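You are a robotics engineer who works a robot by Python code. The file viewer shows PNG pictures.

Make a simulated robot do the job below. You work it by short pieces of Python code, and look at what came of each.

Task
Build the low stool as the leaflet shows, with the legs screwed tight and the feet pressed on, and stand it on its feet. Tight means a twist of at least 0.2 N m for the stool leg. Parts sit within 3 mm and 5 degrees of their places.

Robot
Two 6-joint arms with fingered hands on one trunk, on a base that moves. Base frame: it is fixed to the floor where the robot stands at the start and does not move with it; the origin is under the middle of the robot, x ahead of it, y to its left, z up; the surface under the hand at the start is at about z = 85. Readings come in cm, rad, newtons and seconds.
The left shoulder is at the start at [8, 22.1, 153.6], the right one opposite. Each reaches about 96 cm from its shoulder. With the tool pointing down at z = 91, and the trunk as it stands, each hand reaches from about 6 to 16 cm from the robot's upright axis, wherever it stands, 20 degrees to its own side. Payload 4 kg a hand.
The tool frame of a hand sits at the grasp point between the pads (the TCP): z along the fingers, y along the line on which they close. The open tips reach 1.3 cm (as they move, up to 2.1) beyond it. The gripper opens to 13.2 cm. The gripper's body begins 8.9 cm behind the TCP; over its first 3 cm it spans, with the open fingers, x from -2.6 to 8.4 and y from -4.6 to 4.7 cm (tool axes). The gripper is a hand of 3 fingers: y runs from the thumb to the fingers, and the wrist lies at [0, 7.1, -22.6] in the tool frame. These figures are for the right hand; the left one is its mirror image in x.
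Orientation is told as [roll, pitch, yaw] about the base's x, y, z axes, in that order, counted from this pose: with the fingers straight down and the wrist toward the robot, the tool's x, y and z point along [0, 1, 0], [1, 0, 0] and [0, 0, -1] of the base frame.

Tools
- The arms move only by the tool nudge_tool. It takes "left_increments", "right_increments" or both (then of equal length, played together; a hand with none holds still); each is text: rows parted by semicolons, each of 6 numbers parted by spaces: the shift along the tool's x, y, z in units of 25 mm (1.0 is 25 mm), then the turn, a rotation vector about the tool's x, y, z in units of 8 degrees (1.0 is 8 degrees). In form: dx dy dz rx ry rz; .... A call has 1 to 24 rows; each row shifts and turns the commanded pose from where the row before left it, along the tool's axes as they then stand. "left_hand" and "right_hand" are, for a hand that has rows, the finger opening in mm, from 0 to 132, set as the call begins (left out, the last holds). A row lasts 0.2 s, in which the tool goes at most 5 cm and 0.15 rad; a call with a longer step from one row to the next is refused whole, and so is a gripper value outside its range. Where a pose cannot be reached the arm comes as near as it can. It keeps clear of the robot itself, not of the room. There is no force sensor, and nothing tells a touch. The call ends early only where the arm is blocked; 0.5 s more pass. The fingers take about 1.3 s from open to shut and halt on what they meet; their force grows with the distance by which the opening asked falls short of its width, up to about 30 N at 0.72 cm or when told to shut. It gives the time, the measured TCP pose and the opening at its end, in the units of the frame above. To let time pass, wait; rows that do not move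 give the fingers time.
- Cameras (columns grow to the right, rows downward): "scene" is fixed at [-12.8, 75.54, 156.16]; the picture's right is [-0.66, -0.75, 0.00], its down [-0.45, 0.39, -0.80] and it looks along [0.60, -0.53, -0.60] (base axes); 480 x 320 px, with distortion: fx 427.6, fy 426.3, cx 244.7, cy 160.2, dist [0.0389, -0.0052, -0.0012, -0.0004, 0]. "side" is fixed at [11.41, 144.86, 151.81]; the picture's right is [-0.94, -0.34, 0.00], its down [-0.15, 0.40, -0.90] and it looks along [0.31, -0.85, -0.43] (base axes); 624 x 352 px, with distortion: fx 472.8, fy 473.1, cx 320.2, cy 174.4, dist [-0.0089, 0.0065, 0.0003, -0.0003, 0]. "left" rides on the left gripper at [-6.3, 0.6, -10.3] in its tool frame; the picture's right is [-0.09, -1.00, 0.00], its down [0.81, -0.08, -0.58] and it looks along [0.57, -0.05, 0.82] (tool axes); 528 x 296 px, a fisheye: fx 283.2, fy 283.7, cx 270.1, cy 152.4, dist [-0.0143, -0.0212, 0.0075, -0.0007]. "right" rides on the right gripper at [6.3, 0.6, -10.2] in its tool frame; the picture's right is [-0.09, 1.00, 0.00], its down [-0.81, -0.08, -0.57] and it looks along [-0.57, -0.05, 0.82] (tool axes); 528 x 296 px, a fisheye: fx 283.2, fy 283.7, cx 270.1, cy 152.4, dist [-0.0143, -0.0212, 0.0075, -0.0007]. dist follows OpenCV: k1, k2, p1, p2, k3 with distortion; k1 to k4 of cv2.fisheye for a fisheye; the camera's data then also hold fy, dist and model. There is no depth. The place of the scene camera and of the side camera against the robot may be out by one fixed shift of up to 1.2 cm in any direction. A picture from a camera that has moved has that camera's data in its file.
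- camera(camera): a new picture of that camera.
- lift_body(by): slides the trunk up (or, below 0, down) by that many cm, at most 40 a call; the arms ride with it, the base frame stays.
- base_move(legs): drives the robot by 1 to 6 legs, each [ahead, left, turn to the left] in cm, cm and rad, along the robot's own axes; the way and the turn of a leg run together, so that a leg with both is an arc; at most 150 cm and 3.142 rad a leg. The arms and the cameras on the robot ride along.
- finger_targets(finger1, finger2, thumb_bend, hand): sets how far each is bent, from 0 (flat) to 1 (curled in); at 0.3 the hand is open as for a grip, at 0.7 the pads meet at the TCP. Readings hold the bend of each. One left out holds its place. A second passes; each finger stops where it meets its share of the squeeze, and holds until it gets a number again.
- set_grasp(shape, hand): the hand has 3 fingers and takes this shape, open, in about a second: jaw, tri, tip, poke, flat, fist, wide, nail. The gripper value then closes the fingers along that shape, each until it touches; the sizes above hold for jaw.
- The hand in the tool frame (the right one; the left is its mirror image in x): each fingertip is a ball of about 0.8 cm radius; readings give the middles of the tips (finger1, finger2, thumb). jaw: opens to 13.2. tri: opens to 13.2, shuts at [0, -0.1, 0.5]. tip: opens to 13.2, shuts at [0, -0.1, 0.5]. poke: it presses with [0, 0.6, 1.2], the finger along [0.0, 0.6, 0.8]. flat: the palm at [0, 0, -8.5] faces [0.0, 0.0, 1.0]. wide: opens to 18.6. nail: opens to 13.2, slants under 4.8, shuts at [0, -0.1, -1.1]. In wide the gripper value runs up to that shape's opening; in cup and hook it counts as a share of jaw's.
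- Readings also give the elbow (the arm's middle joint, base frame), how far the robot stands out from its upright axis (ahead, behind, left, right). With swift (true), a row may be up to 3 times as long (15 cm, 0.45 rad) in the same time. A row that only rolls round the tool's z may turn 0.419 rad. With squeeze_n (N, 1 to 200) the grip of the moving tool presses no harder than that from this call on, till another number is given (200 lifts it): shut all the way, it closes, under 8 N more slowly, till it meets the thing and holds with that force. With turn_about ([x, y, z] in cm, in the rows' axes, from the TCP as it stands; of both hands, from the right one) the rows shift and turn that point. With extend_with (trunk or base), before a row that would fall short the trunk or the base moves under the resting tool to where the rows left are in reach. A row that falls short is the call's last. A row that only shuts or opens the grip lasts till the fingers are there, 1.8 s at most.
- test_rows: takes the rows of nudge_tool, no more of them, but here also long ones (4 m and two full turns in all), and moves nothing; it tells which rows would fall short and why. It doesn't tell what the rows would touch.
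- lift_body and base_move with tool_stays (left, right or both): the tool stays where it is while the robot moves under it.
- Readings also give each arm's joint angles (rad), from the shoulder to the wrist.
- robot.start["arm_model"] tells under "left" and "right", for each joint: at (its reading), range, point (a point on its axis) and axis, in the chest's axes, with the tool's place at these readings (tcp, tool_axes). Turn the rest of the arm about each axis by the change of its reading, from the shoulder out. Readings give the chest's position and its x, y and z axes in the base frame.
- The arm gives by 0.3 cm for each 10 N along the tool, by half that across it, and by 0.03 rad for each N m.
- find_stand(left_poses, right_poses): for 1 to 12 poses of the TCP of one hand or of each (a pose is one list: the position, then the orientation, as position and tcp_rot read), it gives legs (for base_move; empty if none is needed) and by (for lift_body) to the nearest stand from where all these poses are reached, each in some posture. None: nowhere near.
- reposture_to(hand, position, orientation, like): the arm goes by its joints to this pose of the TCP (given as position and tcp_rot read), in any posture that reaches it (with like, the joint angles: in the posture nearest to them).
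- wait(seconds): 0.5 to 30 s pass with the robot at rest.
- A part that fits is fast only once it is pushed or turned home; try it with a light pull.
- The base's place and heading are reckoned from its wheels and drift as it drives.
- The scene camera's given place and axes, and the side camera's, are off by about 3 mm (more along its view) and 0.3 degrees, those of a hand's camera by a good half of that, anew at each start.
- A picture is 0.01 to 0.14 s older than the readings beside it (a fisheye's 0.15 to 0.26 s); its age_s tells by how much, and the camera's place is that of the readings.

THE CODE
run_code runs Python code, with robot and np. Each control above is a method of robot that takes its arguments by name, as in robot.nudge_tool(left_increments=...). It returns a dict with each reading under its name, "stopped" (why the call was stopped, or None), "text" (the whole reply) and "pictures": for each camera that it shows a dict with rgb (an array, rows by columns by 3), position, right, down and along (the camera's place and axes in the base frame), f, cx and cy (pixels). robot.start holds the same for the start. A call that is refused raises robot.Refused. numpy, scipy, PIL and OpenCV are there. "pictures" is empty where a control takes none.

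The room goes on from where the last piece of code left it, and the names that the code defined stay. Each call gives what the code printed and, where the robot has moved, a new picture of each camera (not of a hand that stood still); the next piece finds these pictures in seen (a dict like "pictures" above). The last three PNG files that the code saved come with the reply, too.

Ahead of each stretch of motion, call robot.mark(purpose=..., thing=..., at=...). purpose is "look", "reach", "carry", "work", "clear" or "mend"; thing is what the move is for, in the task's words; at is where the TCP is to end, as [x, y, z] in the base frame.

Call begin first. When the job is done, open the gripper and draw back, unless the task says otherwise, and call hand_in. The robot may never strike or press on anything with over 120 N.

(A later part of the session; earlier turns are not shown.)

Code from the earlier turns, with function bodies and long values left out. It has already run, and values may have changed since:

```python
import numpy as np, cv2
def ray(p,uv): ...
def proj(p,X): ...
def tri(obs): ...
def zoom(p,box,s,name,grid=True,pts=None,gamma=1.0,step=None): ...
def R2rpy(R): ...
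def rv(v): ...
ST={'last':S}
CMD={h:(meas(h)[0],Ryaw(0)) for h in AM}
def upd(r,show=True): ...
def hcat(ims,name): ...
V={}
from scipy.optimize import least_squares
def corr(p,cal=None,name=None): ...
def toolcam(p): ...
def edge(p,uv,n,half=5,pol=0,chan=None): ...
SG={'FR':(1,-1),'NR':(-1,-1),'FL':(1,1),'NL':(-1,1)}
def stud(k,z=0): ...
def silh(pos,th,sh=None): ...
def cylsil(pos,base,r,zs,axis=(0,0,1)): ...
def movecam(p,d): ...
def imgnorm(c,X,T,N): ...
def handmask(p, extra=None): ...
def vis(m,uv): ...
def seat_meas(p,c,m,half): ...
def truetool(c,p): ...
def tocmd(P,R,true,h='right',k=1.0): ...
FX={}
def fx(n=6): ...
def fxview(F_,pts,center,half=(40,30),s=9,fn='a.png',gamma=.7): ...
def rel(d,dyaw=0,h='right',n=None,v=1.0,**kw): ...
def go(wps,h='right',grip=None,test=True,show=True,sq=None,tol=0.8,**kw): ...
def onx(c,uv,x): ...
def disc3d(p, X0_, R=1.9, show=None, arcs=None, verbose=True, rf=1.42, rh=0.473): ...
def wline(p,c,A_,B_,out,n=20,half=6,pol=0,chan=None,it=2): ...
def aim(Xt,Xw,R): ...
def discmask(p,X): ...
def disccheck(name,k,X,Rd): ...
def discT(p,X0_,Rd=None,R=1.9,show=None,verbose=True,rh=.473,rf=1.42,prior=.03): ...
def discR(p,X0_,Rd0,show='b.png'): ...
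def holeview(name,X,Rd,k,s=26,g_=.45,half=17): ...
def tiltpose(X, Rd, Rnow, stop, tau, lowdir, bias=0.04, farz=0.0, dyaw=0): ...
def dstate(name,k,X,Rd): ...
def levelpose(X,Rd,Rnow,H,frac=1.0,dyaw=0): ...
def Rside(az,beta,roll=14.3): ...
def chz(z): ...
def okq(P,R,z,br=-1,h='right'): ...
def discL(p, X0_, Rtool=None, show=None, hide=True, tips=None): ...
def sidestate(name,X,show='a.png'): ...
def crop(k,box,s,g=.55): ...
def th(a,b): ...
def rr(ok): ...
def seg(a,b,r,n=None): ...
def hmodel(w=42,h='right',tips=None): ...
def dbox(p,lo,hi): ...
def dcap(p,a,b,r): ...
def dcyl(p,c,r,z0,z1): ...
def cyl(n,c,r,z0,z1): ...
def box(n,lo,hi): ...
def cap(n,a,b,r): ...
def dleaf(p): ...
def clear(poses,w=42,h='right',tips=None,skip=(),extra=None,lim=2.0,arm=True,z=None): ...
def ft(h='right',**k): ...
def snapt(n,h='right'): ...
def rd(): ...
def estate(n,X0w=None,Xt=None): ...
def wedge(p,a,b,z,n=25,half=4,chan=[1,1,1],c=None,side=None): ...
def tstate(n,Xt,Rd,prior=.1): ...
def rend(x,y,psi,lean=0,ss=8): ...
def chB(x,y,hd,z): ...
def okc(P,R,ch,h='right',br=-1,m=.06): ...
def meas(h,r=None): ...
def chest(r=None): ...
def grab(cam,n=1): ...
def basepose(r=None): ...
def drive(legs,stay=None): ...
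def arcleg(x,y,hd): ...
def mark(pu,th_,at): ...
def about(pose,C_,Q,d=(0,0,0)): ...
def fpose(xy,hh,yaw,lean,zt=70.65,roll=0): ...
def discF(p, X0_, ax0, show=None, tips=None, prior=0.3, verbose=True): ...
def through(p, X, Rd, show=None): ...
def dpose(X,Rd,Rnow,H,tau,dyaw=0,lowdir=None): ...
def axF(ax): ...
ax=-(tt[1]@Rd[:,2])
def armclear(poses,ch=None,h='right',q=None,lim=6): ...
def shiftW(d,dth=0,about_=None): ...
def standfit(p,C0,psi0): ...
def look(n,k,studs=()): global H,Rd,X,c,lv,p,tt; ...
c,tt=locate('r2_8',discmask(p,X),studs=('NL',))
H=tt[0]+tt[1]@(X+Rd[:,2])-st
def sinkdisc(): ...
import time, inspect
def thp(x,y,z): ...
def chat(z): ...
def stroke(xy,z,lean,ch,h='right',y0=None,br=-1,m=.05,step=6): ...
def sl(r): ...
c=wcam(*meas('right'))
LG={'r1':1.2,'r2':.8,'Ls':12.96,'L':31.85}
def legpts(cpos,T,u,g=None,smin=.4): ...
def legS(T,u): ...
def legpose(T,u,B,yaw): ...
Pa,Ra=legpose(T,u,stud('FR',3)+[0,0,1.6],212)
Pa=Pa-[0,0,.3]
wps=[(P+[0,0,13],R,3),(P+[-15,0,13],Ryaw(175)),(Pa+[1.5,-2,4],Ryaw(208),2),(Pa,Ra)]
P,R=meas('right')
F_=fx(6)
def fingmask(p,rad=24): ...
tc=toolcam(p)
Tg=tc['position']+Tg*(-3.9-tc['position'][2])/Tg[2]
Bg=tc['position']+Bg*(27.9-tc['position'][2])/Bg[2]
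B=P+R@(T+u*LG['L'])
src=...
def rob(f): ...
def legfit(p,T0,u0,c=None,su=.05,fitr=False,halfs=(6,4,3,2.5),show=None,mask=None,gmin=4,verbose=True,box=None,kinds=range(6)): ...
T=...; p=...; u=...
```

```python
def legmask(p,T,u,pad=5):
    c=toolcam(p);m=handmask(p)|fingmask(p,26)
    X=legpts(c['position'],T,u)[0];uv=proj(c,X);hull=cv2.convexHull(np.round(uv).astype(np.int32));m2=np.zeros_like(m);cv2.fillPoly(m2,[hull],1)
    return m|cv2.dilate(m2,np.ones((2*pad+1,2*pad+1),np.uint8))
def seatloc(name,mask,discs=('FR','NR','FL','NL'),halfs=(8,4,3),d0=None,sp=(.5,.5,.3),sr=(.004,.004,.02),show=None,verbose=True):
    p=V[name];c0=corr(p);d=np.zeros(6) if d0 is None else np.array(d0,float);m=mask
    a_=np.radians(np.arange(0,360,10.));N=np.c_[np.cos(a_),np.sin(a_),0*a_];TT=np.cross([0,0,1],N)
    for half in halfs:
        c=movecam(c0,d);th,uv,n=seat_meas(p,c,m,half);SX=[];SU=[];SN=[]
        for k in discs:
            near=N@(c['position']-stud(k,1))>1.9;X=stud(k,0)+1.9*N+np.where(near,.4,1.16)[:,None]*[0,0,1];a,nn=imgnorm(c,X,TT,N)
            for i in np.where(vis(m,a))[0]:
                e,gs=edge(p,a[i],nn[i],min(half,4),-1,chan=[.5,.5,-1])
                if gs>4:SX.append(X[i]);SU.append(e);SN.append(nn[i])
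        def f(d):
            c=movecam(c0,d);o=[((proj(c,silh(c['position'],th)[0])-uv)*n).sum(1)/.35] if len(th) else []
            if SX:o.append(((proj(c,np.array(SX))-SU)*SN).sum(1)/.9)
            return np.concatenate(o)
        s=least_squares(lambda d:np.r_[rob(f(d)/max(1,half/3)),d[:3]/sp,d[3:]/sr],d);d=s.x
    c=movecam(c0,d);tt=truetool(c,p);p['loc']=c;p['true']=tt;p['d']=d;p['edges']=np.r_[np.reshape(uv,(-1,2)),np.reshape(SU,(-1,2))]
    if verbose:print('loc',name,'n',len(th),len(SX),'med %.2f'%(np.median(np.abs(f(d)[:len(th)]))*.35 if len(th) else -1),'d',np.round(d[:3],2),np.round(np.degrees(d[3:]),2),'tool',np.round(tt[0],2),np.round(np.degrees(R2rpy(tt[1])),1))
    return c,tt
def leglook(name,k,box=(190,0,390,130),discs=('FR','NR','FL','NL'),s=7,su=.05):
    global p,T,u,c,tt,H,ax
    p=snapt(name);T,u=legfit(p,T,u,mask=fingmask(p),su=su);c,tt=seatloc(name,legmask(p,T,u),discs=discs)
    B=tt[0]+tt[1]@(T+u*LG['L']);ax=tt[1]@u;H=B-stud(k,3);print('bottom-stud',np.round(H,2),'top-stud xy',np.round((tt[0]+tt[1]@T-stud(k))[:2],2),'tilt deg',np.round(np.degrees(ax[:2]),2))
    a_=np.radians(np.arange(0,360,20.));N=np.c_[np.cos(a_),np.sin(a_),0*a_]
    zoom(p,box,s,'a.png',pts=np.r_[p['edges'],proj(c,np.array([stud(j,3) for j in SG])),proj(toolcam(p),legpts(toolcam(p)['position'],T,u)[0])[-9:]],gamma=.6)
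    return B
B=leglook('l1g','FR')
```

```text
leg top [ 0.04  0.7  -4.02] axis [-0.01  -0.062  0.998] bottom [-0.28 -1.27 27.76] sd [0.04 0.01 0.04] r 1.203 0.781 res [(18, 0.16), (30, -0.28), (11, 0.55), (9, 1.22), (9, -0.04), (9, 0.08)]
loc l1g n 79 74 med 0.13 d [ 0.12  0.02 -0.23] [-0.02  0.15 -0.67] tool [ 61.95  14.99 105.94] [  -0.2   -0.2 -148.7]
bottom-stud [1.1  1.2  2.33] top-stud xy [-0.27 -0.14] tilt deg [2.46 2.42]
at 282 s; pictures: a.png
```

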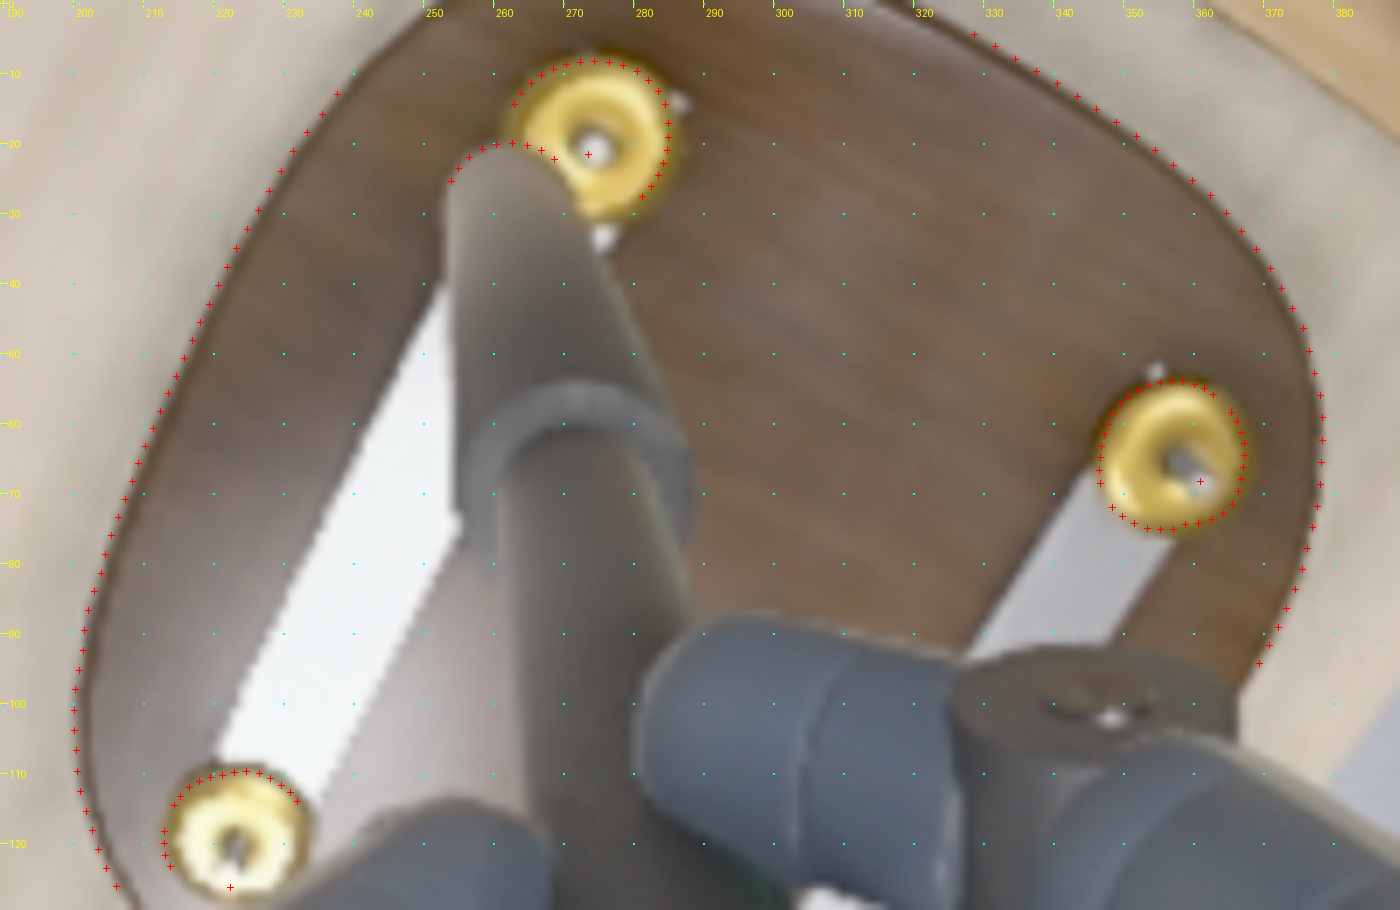

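```python
src=inspect.getsource(seatloc).replace("min(half,4),-1,chan=[.5,.5,-1])","min(half,4),1,chan=[-.15,-.15,1.1])").replace("if gs>4:","if gs>3:").replace("/.9)","/.6)");exec(src)
p=V['l1g']
for ds in ((),('FR','NR','FL')):
    c,tt=seatloc('l1g',legmask(p,T,u),discs=ds);print(proj(c,np.array([stud(j,3) for j in SG])))
a_=np.radians(np.arange(0,360,20.));N=np.c_[np.cos(a_),np.sin(a_),0*a_]
pts=np.vstack([proj(c,np.r_[stud(k,.8)+1.9*N,stud(k,3)+.35*N[::2]]) for k in ('FR','NR','FL')])
hcat([zoom(p,(int(a)-18,max(0,int(b)-18),int(a)+18,max(0,int(b)-18)+36),14,None,pts=pts,gamma=.8,step=5) for a,b in proj(c,np.array([stud(k,1) for k in ('FR','NR','FL')]))],'a.png')
```

```text
loc l1g n 80 0 med 0.06 d [ 0.23  0.25 -0.07] [-0.08  0.06  0.03] tool [ 62.    15.17 106.1 ] [  -0.1   -0.1 -148. ]
[[274.608  20.878]
 [361.172  68.486]
 [222.156 124.834]
 [300.396 157.741]]
loc l1g n 80 76 med 0.07 d [ 0.18  0.16 -0.12] [0.01 0.01 0.01] tool [ 61.97  15.09 106.05] [  -0.2   -0.1 -148. ]
[[274.467  21.078]
 [361.167  68.72 ]
 [222.06  125.027]
 [300.333 157.948]]
at 282 s; pictures: a.png
```

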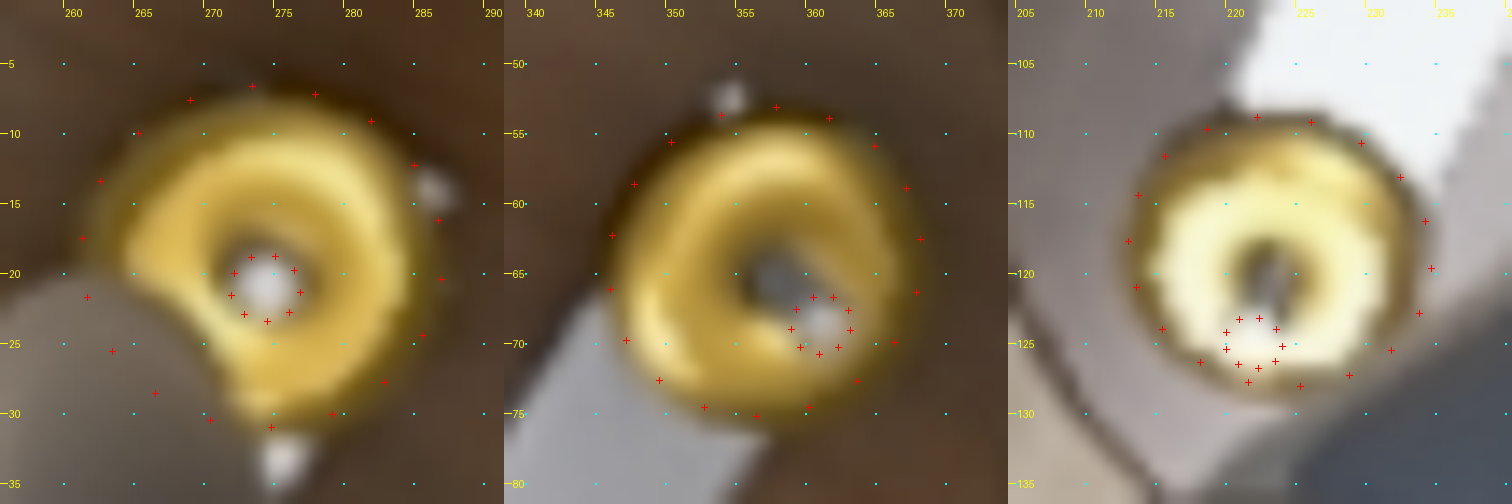

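```python
exec(inspect.getsource(leglook).replace("discs=('FR','NR','FL','NL')","discs=()"))
c,tt=seatloc('l1g',legmask(p,T,u),discs=())
Pt,Rt=legpose(T,u,stud('FR',3)+[0,0,.9],211)
Pc_,Rc_=tocmd(Pt,Rt,tt);print(Pc_-CMD['right'][0],np.degrees(R2rpy(Rc_)))
go([(Pc_,Rc_)],v=.4,w=.015,v0=.25,v1=.2,acc=.1)
B=leglook('l1h','FR')
F_=fx(6);fxview(F_,[B,stud('FR',3)],stud('FR',4),half=(20,22),s=17,fn='b.png',gamma=.6)
```

```text
loc l1g n 80 0 med 0.06 d [ 0.23  0.25 -0.07] [-0.08  0.06  0.03] tool [ 62.    15.17 106.1 ] [  -0.1   -0.1 -148. ]
[ 0.048 -0.212 -1.56 ] [   0.476   -3.49  -149.053]
right [ 61.982  14.64  104.33 ] [   0.63    -3.61  -149.048] err [0.038 0.019 0.442] [-0.193  0.024  0.014] w 0.69 chestz 158.17 t 284.1
leg top [-0.25  0.69 -3.79] axis [ 0.014 -0.059  0.998] bottom [ 0.2 -1.2 28. ] sd [0.04 0.01 0.04] r 1.202 0.786 res [(18, -0.01), (30, -0.3), (11, 0.01), (9, -0.12), (9, 0.19), (9, -0.25)]
loc l1h n 77 0 med 0.05 d [ 0.26  0.27 -0.08] [-0.09  0.02  0.21] tool [ 62.2   14.82 104.36] [   0.9   -3.5 -148.9]
bottom-stud [ 0.44 -0.7   0.49] top-stud xy [-0.02  0.12] tilt deg [ 0.83 -1.48]
at 284 s; pictures: scene, right, side, a.png, b.png
```

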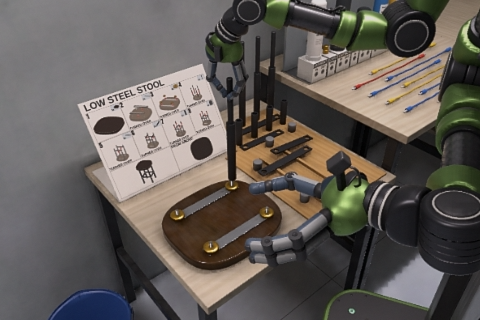

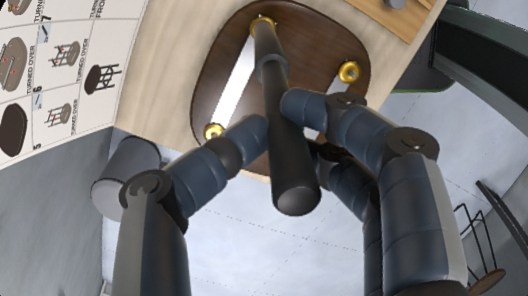

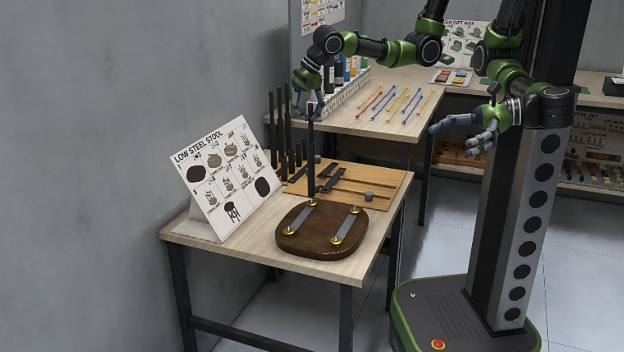

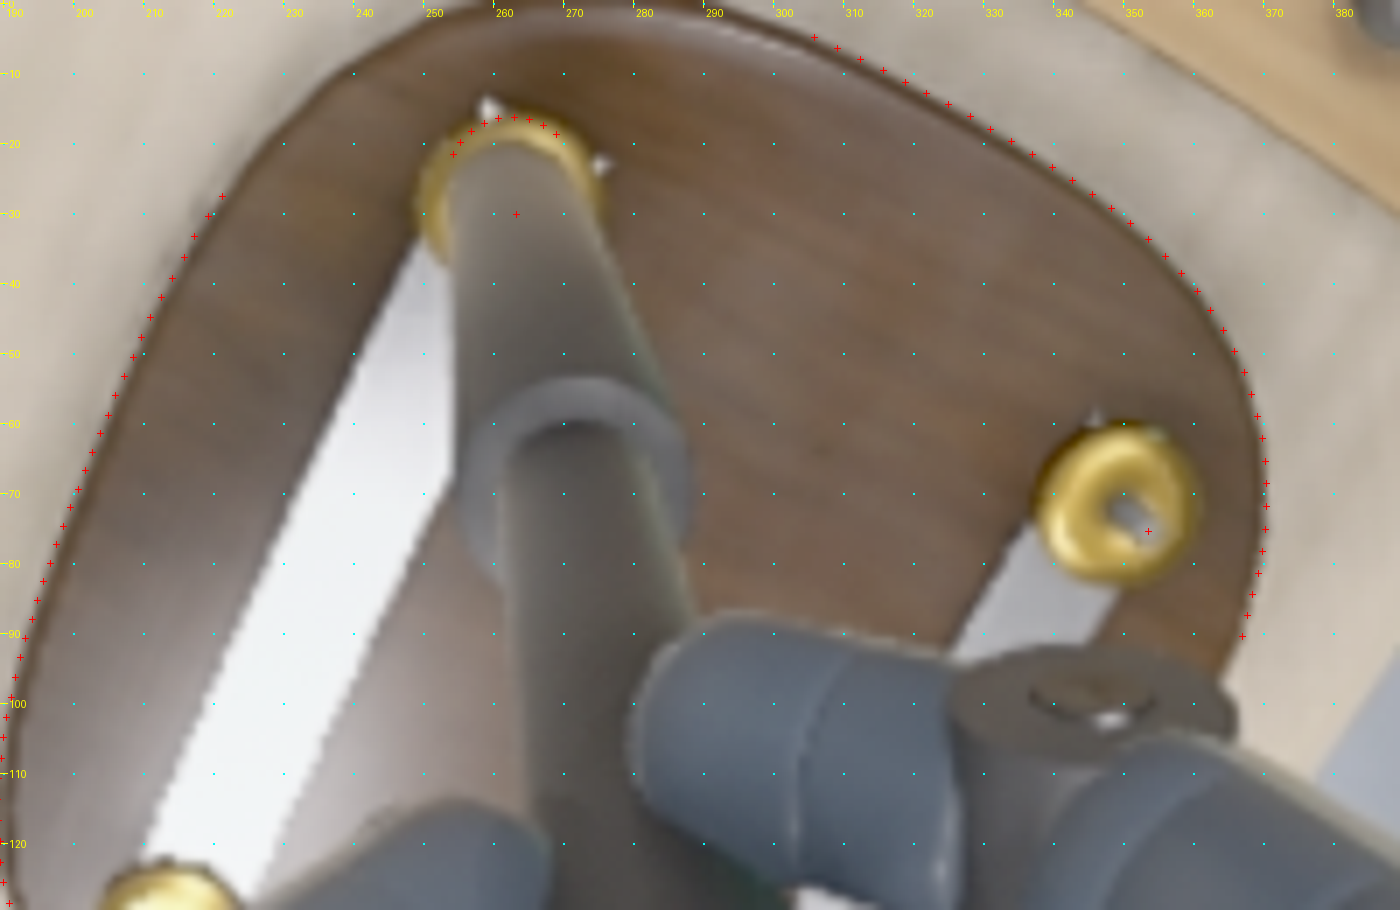

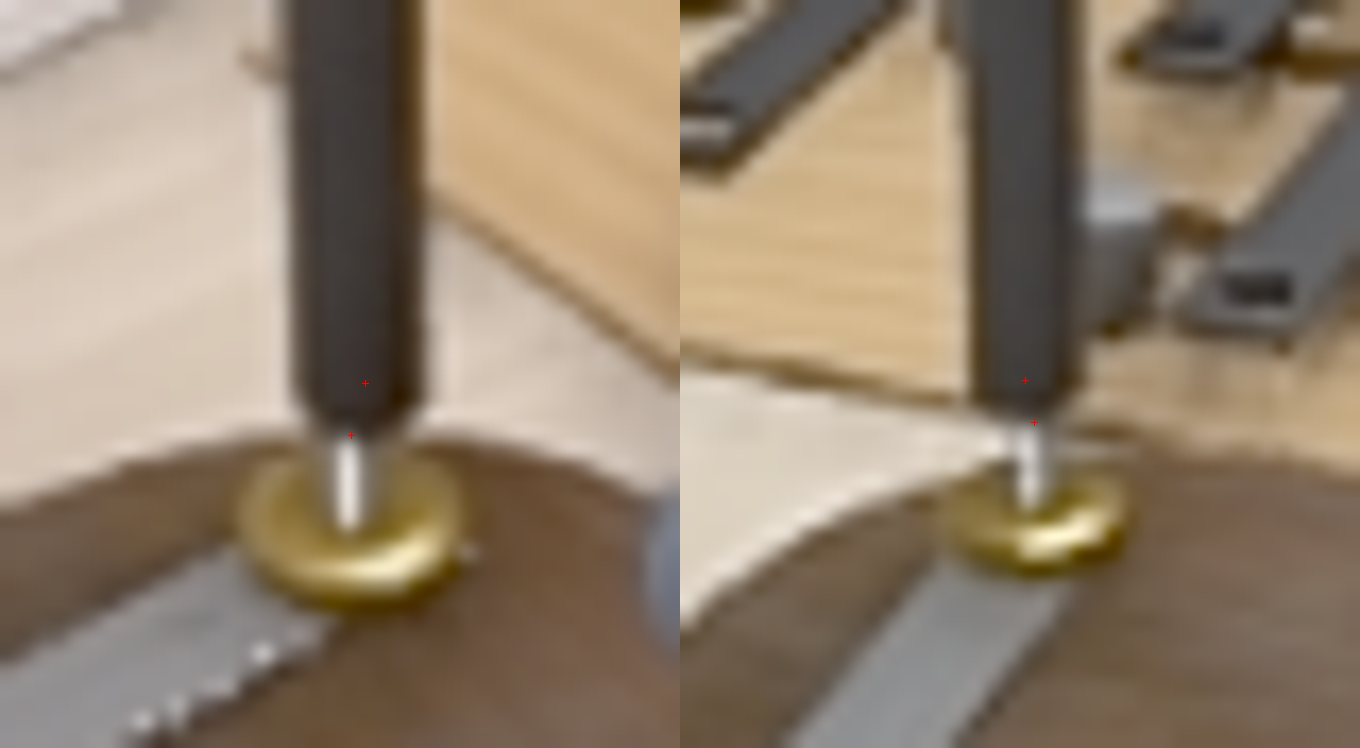

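```python
src=inspect.getsource(legfit).replace("kinds=range(6))","kinds=range(6),pol5=0)").replace("-1 if kd[i] in (3,4) else 0)","-1 if kd[i] in (3,4) else pol5 if kd[i]==5 else 0,chan=[1,.7,-.5] if (kd[i]==5 and pol5) else None)");exec(src)
exec(inspect.getsource(leglook).replace("su=su)","su=su,pol5=1,halfs=(5,3,2.5))"))
T,u=np.array([.04,.7,-4.02]),np.array([-.008,-.062,.998])
B=leglook('l1h','FR',box=(230,0,300,70),s=13)
def fxleg(F_,k,zs=np.arange(4.6,9,.4),r=1.2,x0=(0,0),ax=(0,0,1)):
    # lateral offset of the leg's lower part from the stud axis, in the fixed cameras
    o=[]
    for cam in FX:
        X,TT,N=cylsil(FX[cam]['position'],stud(k)+[*x0,0],r,zs,ax);a,n=imgnorm(FX[cam],X,TT,N)
        for i in range(len(a)):
            e,g=edge(F_[cam],a[i],n[i],3,1)
            if g>8:o.append((cam,X[i],e,n[i],N[i]))
    f=lambda x:np.array([(proj(FX[c_],X+[x[0],x[1],0]+x[2]*N)-e)@n for c_,X,e,n,N in o])
    s=least_squares(lambda x:rob(f(x)/.2),np.zeros(3));print('fixed cams: leg axis - stud',np.round(s.x[:2]+x0,2),'dr %.2f'%s.x[2],'n',len(o));return s.x[:2]+x0
fxleg(F_,'FR')
```

```text
Traceback (most recent call last):
  File "code197", line 1, in <module>
    src=inspect.getsource(legfit).replace("kinds=range(6))","kinds=range(6),pol5=0)").replace("-1 if kd[i] in (3,4) else 0)","-1 if kd[i] in (3,4) else pol5 if kd[i]==5 else 0,chan=[1,.7,-.5] if (kd[i]==5 and pol5) else None)");exec(src)
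        ~~~~~~~~~~~~~~~~~^^^^^^^^
OSError: could not get source code
at 284 s; pictures: none, as the robot has not moved
```

```python
def legfit(p,T0,u0,c=None,su=.05,fitr=False,halfs=(6,4,3,2.5),show=None,mask=None,gmin=4,verbose=True,box=None,kinds=range(6),pol5=0,sT=.5):
    c=c or toolcam(p);u0=np.array(u0,float);u0/=np.linalg.norm(u0);e1=np.cross(u0,[.1,1,0]);e1/=np.linalg.norm(e1);e2=np.cross(u0,e1);x=np.r_[T0,0,0,0,0,0,0]
    def un(x):
        u=u0+x[3]*e1+x[4]*e2;g=dict(LG);g['r1']+=x[5];g['r2']+=x[6]
        return x[:3],u/np.linalg.norm(u),g,x[7],x[8]
    def mp(x):
        T,u,g,a,b=un(x);X,TT,NN,kd=legpts(c['position'],T,u,g);X=X+np.outer((kd==4)*a+(kd==5)*b,u);return X,TT,NN,kd
    pr=np.r_[su,su,[.1 if fitr else .004]*2,[.5 if fitr else .05]*2]
    for h in halfs:
        X,TT,NN,kd=mp(x);a,n=imgnorm(c,X,TT,NN);k=(a[:,0]>3)&(a[:,0]<p['f32'].shape[1]-4)&(a[:,1]>2)&(a[:,1]<p['f32'].shape[0]-3)&np.isin(kd,list(kinds))
        if mask is not None:k&=vis(mask,a)
        e=[edge(p,a[i],n[i],h,-1 if kd[i] in (3,4) else pol5 if kd[i]==5 else 0,chan=[1,.7,-.5] if (kd[i]==5 and pol5) else None) for i in range(len(a))];uv=np.array([z[0] for z in e]);gs=np.array([z[1] for z in e]);k&=gs>gmin
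        sg=np.array([.35,.35,.5,.8,.3,.3])[kd]*max(1,h/2.5)
        s=least_squares(lambda x:np.r_[rob((((proj(c,mp(x)[0])-uv)*n).sum(1)/sg)[k]),x[3:]/pr,(x[:3]-T0)/sT],x);x=s.x
    T,u,g,a_,b_=un(x);sd=np.sqrt(np.diag(np.linalg.inv(s.jac.T@s.jac)));res=((proj(c,mp(x)[0])-uv)*n).sum(1)
    if verbose:print('leg top',np.round(T,2),'axis',np.round(u,4),'bottom',np.round(T+u*LG['L'],2),'sd',np.round(sd[:3],2),'r %.3f %.3f'%(g['r1'],g['r2']),'res',[(int((k&(kd==j)).sum()),round(float(np.median(res[k&(kd==j)])),2)) for j in range(6) if (k&(kd==j)).any()])
    if show:
        lo=np.maximum(uv[k].min(0)-25,0).astype(int);hi=(uv[k].max(0)+25).astype(int);b=box or (lo[0],lo[1],hi[0],min(hi[1],296));sc=min(9,900/(b[3]-b[1]))
        hcat([zoom(p,b,sc,None,pts=uv[k],gamma=.6),zoom(p,b,sc,None,pts=proj(c,mp(x)[0]),gamma=.6,grid=False)],show)
    return T,u
def leglook(name,k,box=(220,0,320,90),s=8,su=.05,pol5=1,halfs=(5,3,2.5),d0=None):
    global p,T,u,c,tt,H,ax
    p=snapt(name);T,u=legfit(p,T,u,mask=fingmask(p),su=su,pol5=pol5,halfs=halfs);c,tt=seatloc(name,legmask(p,T,u),discs=(),d0=d0)
    B=tt[0]+tt[1]@(T+u*LG['L']);ax=tt[1]@u;H=B-stud(k,3);print('bottom-stud',np.round(H,2),'top-stud xy',np.round((tt[0]+tt[1]@T-stud(k))[:2],2),'tilt deg',np.round(np.degrees(ax[:2]),2))
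    pts=np.r_[p['edges'],proj(c,np.array([stud(j,3) for j in SG])),proj(toolcam(p),legpts(toolcam(p)['position'],T,u)[0])]
    hcat([zoom(p,box,s,None,pts=pts,gamma=.6),zoom(p,(150,0,430,240),3,None,pts=pts,gamma=.6,grid=False)],'a.png')
    return B
def fxleg(F_,k,zs=np.arange(4.6,9,.4),r=1.2,x0=(0,0),ax=(0,0,1)):
    o=[]
    for cam in FX:
        X,TT,N=cylsil(FX[cam]['position'],stud(k)+[*x0,0],r,zs,ax);a,n=imgnorm(FX[cam],X,TT,N)
        for i in range(len(a)):
            e,g=edge(F_[cam],a[i],n[i],3,1)
            if g>8:o.append((cam,X[i],e,n[i],N[i]))
    f=lambda x:np.array([(proj(FX[c_],X+[x[0],x[1],0]+x[2]*N)-e)@n for c_,X,e,n,N in o])
    s=least_squares(lambda x:rob(f(x)/.2),np.zeros(3));print('fixed cams: leg axis - stud',np.round(s.x[:2]+x0,2),'dr %.2f'%s.x[2],'n',len(o));return s.x[:2]+x0
T,u=np.array([.04,.7,-4.02]),np.array([-.008,-.062,.998])
B=leglook('l1h','FR');fxleg(F_,'FR')
```

```text
leg top [ 0.    0.66 -4.02] axis [-0.005 -0.055  0.999] bottom [-0.14 -1.09 27.78] sd [0.04 0.01 0.04] r 1.202 0.781 res [(17, 0.2), (30, -0.61), (11, 0.46), (9, 0.98), (9, -0.16), (9, 0.61)]
loc l1h n 77 0 med 0.05 d [ 0.26  0.27 -0.08] [-0.09  0.02  0.22] tool [ 62.2   14.82 104.36] [   0.9   -3.5 -148.9]
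bottom-stud [ 0.18 -0.45  0.71] top-stud xy [ 0.15 -0.07] tilt deg [ 0.07 -0.68]
fixed cams: leg axis - stud [ 0.35 -0.52] dr -0.04 n 44
at 284 s; pictures: a.png
```

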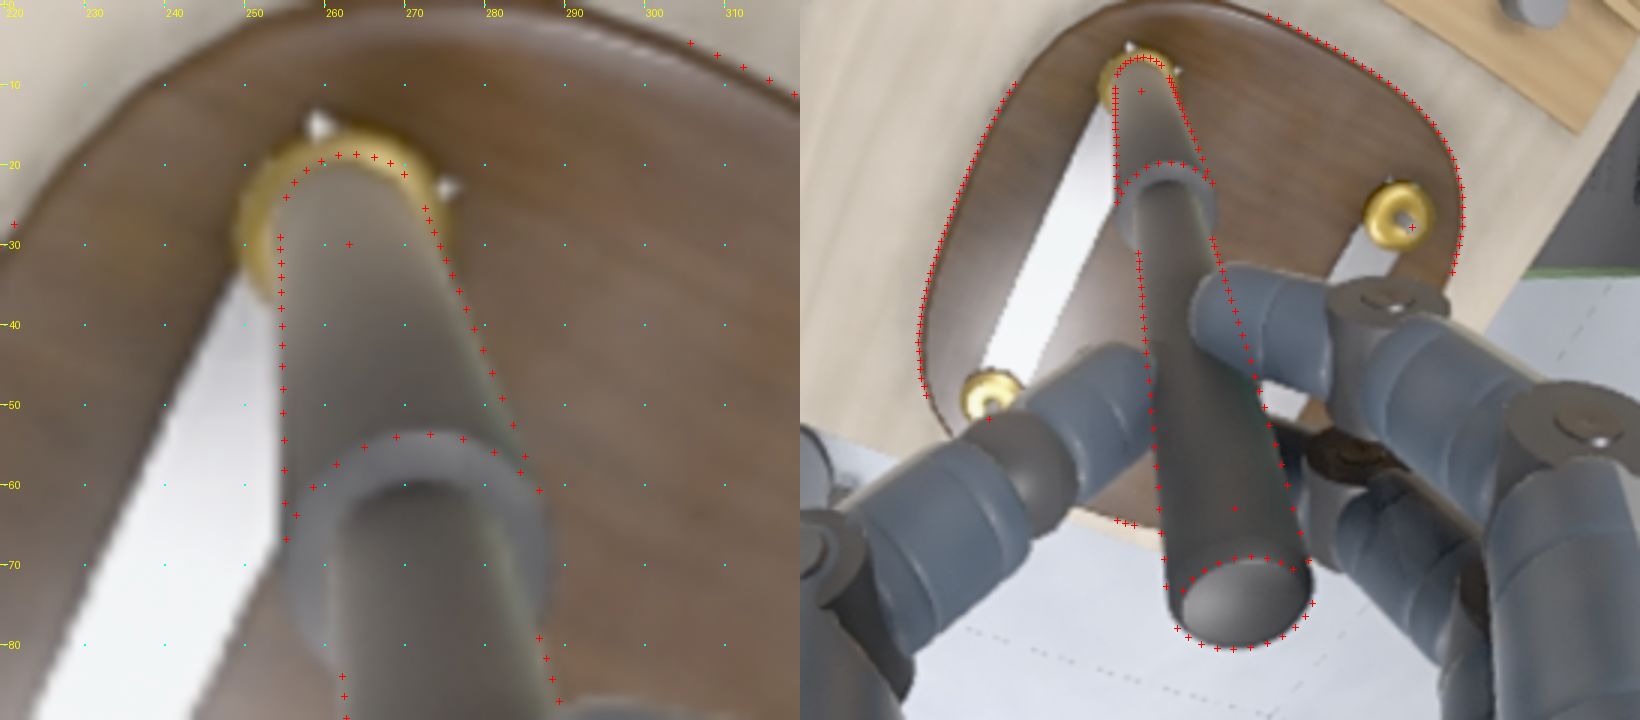

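```python
rel([-.33,.43,-.4],v=.25)
B=leglook('l1i','FR');F_=fx(6);fxleg(F_,'FR',zs=np.arange(4.2,7,.3))
fxview(F_,[B,stud('FR',3)],stud('FR',4),half=(16,18),s=20,fn='b.png',gamma=.6)
```

```text
right [ 61.522  14.949 103.84 ] [   0.859   -3.61  -149.163] err [-0.093 -0.103  0.352] [-0.39  -0.093 -0.086] w 0.7 chestz 158.17 t 285.3
leg top [ 0.02  0.66 -4.05] axis [-0.004 -0.059  0.998] bottom [-0.11 -1.2  27.74] sd [0.04 0.01 0.03] r 1.204 0.780 res [(17, 0.92), (30, -0.4), (11, 0.58), (9, 1.29), (9, -0.04), (9, 0.3)]
loc l1i n 78 0 med 0.06 d [0.34 0.17 0.05] [-0.1  -0.02  0.04] tool [ 61.75  15.15 103.96] [   0.9   -3.5 -149. ]
bottom-stud [-0.16 -0.08  0.34] top-stud xy [-0.29  0.24] tilt deg [ 0.23 -0.57]
fixed cams: leg axis - stud [-0.12 -0.1 ] dr -0.05 n 40
at 285 s; pictures: scene, right, side, a.png, b.png
```

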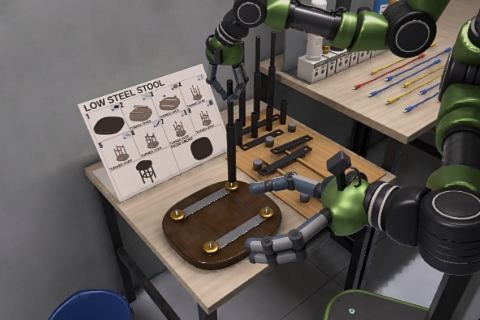

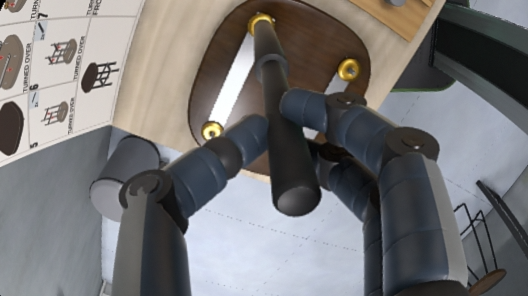

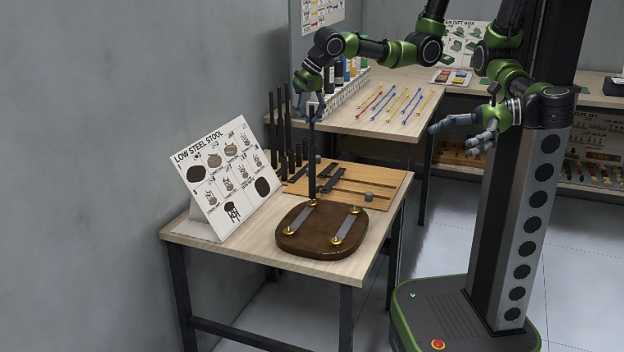

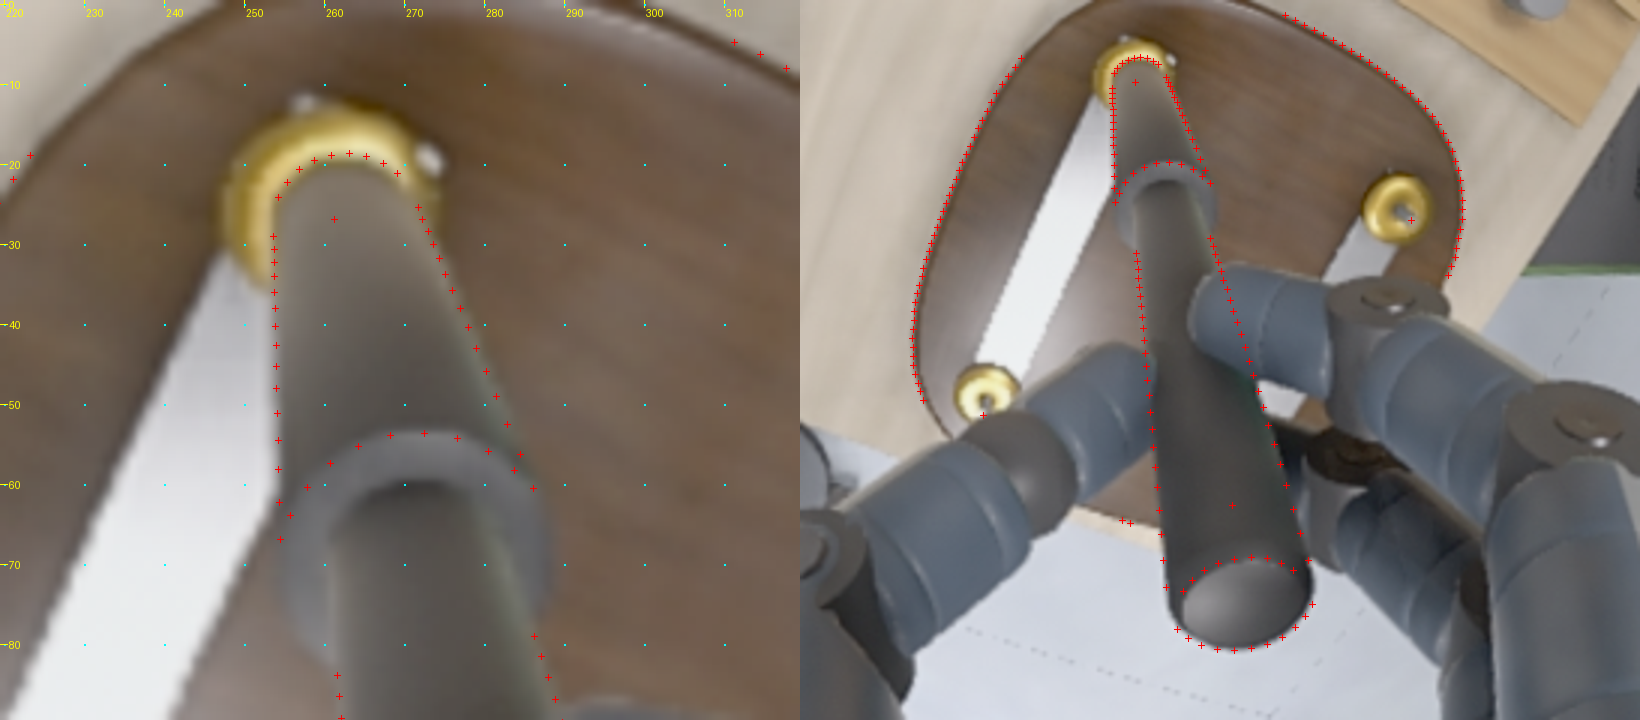

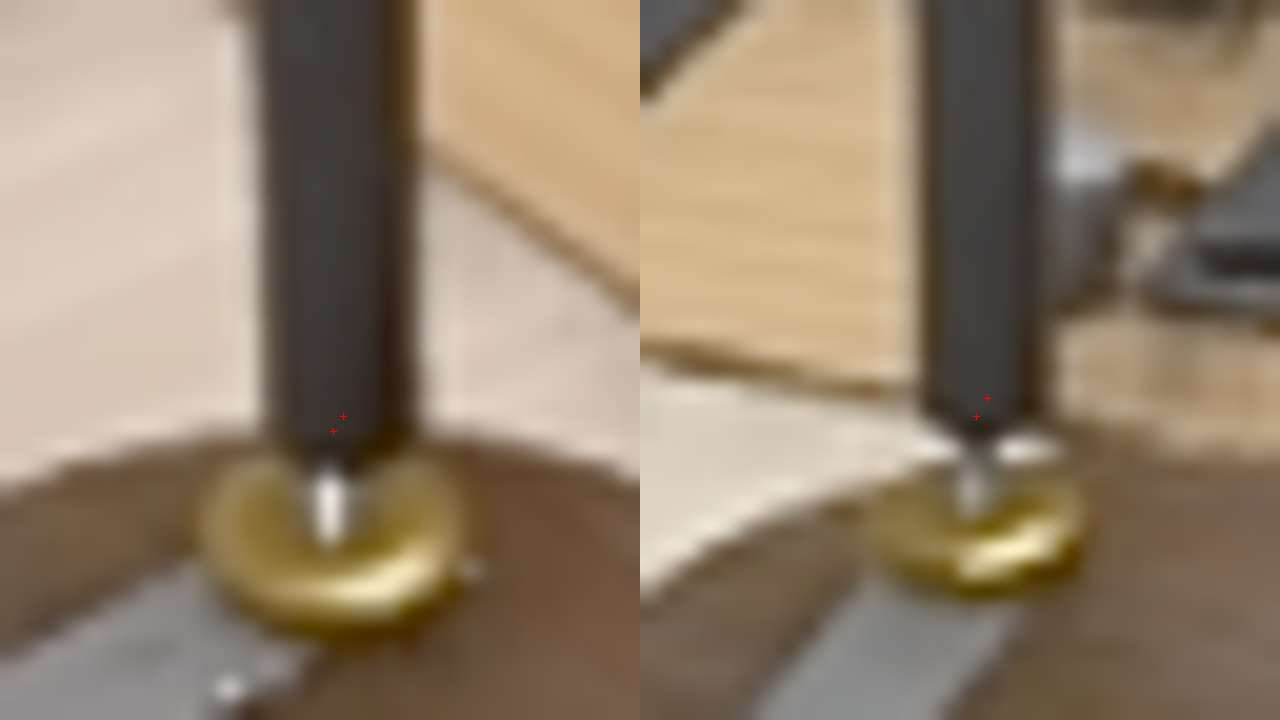

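```python
P,R=CMD['right']
go([(P+[.15,.08,-.15],R,.05),(P+[.15,.08,-.8],R)],v=.22,v0=.22,v1=.2)
B=leglook('l1j','FR');F_=fx(6);fxleg(F_,'FR',zs=np.arange(4.0,7,.3))
fxview(F_,[B,stud('FR',3)],stud('FR',4),half=(16,18),s=20,fn='b.png',gamma=.6)
```

```text
right [ 61.671  15.049 103.13 ] [   0.859   -3.61  -149.163] err [-0.093 -0.082  0.442] [-0.39  -0.093 -0.086] w 0.69 chestz 158.17 t 286.3
leg top [ 0.03  0.64 -4.06] axis [-0.005 -0.055  0.999] bottom [-0.13 -1.1  27.75] sd [0.04 0.01 0.04] r 1.203 0.781 res [(18, 0.47), (30, -0.51), (11, 0.48), (9, 1.39), (9, 0.03), (9, 0.39)]
loc l1j n 77 0 med 0.05 d [0.31 0.19 0.17] [-0.04  0.03  0.13] tool [ 61.89  15.21 103.32] [   0.9   -3.5 -149. ]
bottom-stud [-0.11 -0.07 -0.29] top-stud xy [-0.14  0.31] tilt deg [ 0.04 -0.69]
fixed cams: leg axis - stud [ 0.05 -0.18] dr -0.04 n 40
at 286 s; pictures: scene, right, side, a.png, b.png
```

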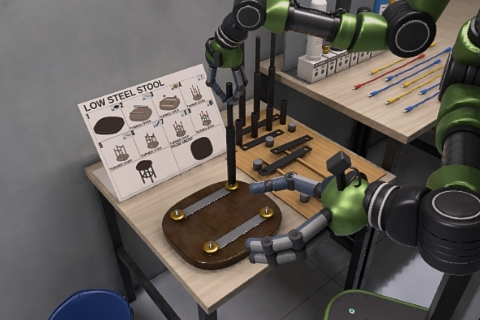

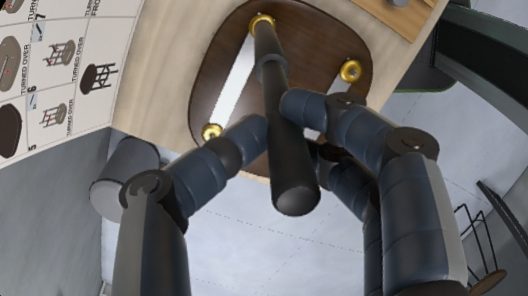

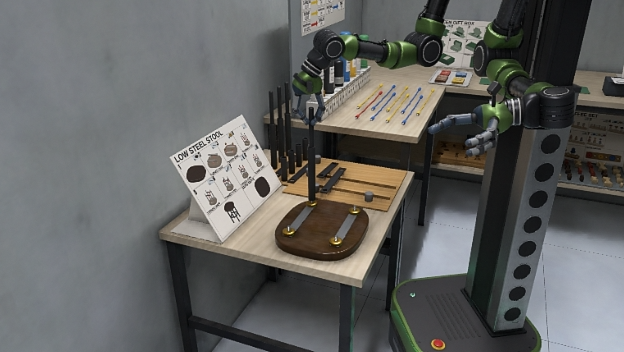

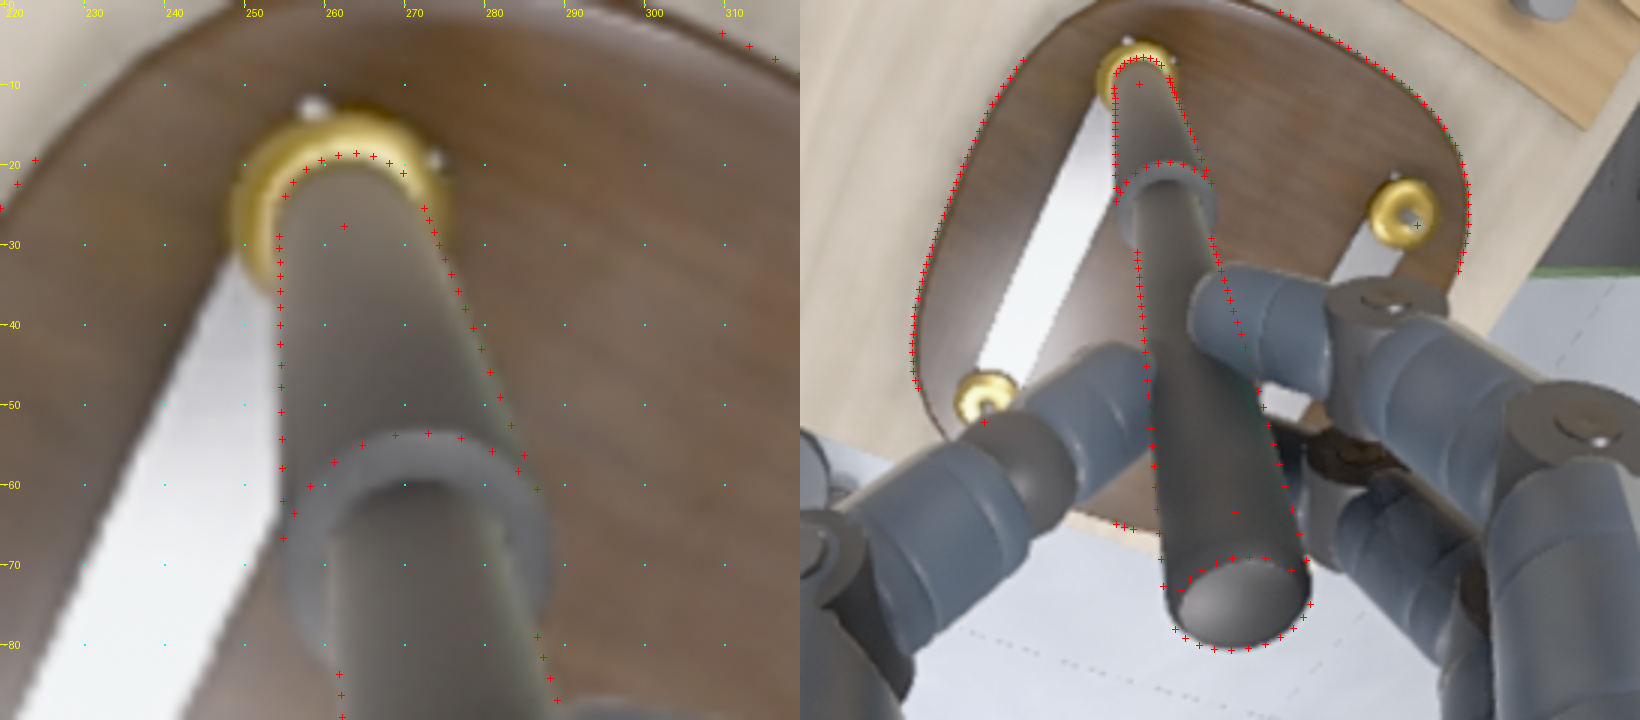

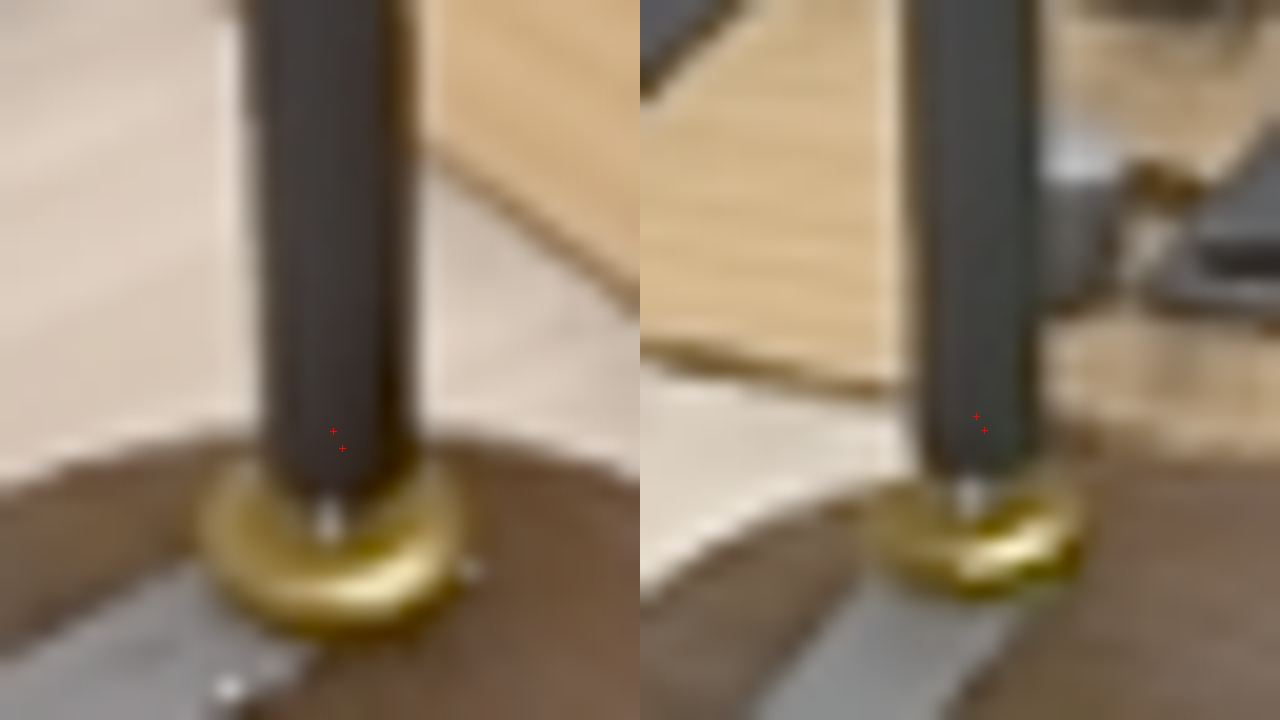

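```python
P,R=CMD['right'];Bc=P+R@(T+u*LG['L'])
Q=rv(np.radians([.55,.15,0]))
a=about((P,R),Bc,Q,(0,0,-.6));print(a[0]-P)
go([a],v=.22,v0=.22,v1=.2)
B=leglook('l1k','FR');F_=fx(6);fxleg(F_,'FR',zs=np.arange(4.0,7,.3));print(ST['last']['right_fingertips'])
fxview(F_,[B,stud('FR',3)],stud('FR',4),half=(16,18),s=20,fn='b.png',gamma=.6)
```

```text
[ 0.073 -0.266 -0.599]
right [ 61.772  14.949 102.66 ] [   0.115   -3.38  -148.991] err [-0.066  0.085  0.57 ] [-0.184 -0.058  0.04 ] w 0.69 chestz 158.09 t 287.4
leg top [ 0.01  0.65 -4.07] axis [-0.001 -0.057  0.998] bottom [-0.03 -1.16 27.72] sd [0.04 0.01 0.04] r 1.203 0.781 res [(18, 0.3), (30, -0.31), (11, 0.62), (9, 0.9), (9, 0.03), (9, 0.71)]
loc l1k n 76 0 med 0.07 d [ 0.39  0.29 -0.04] [-0.1  -0.    0.19] tool [ 62.02  15.04 102.75] [   0.3   -3.5 -148.9]
bottom-stud [-0.06 -0.07 -0.84] top-stud xy [0.   0.13] tilt deg [-0.11 -0.35]
fixed cams: leg axis - stud [ 0.13 -0.16] dr -0.01 n 40
[[1.27, 1.09, 0.36], [-1.17, 0.76, 0.37], [-0.02, -1.0, 0.33]]
at 287 s; pictures: scene, right, side, a.png, b.png
```

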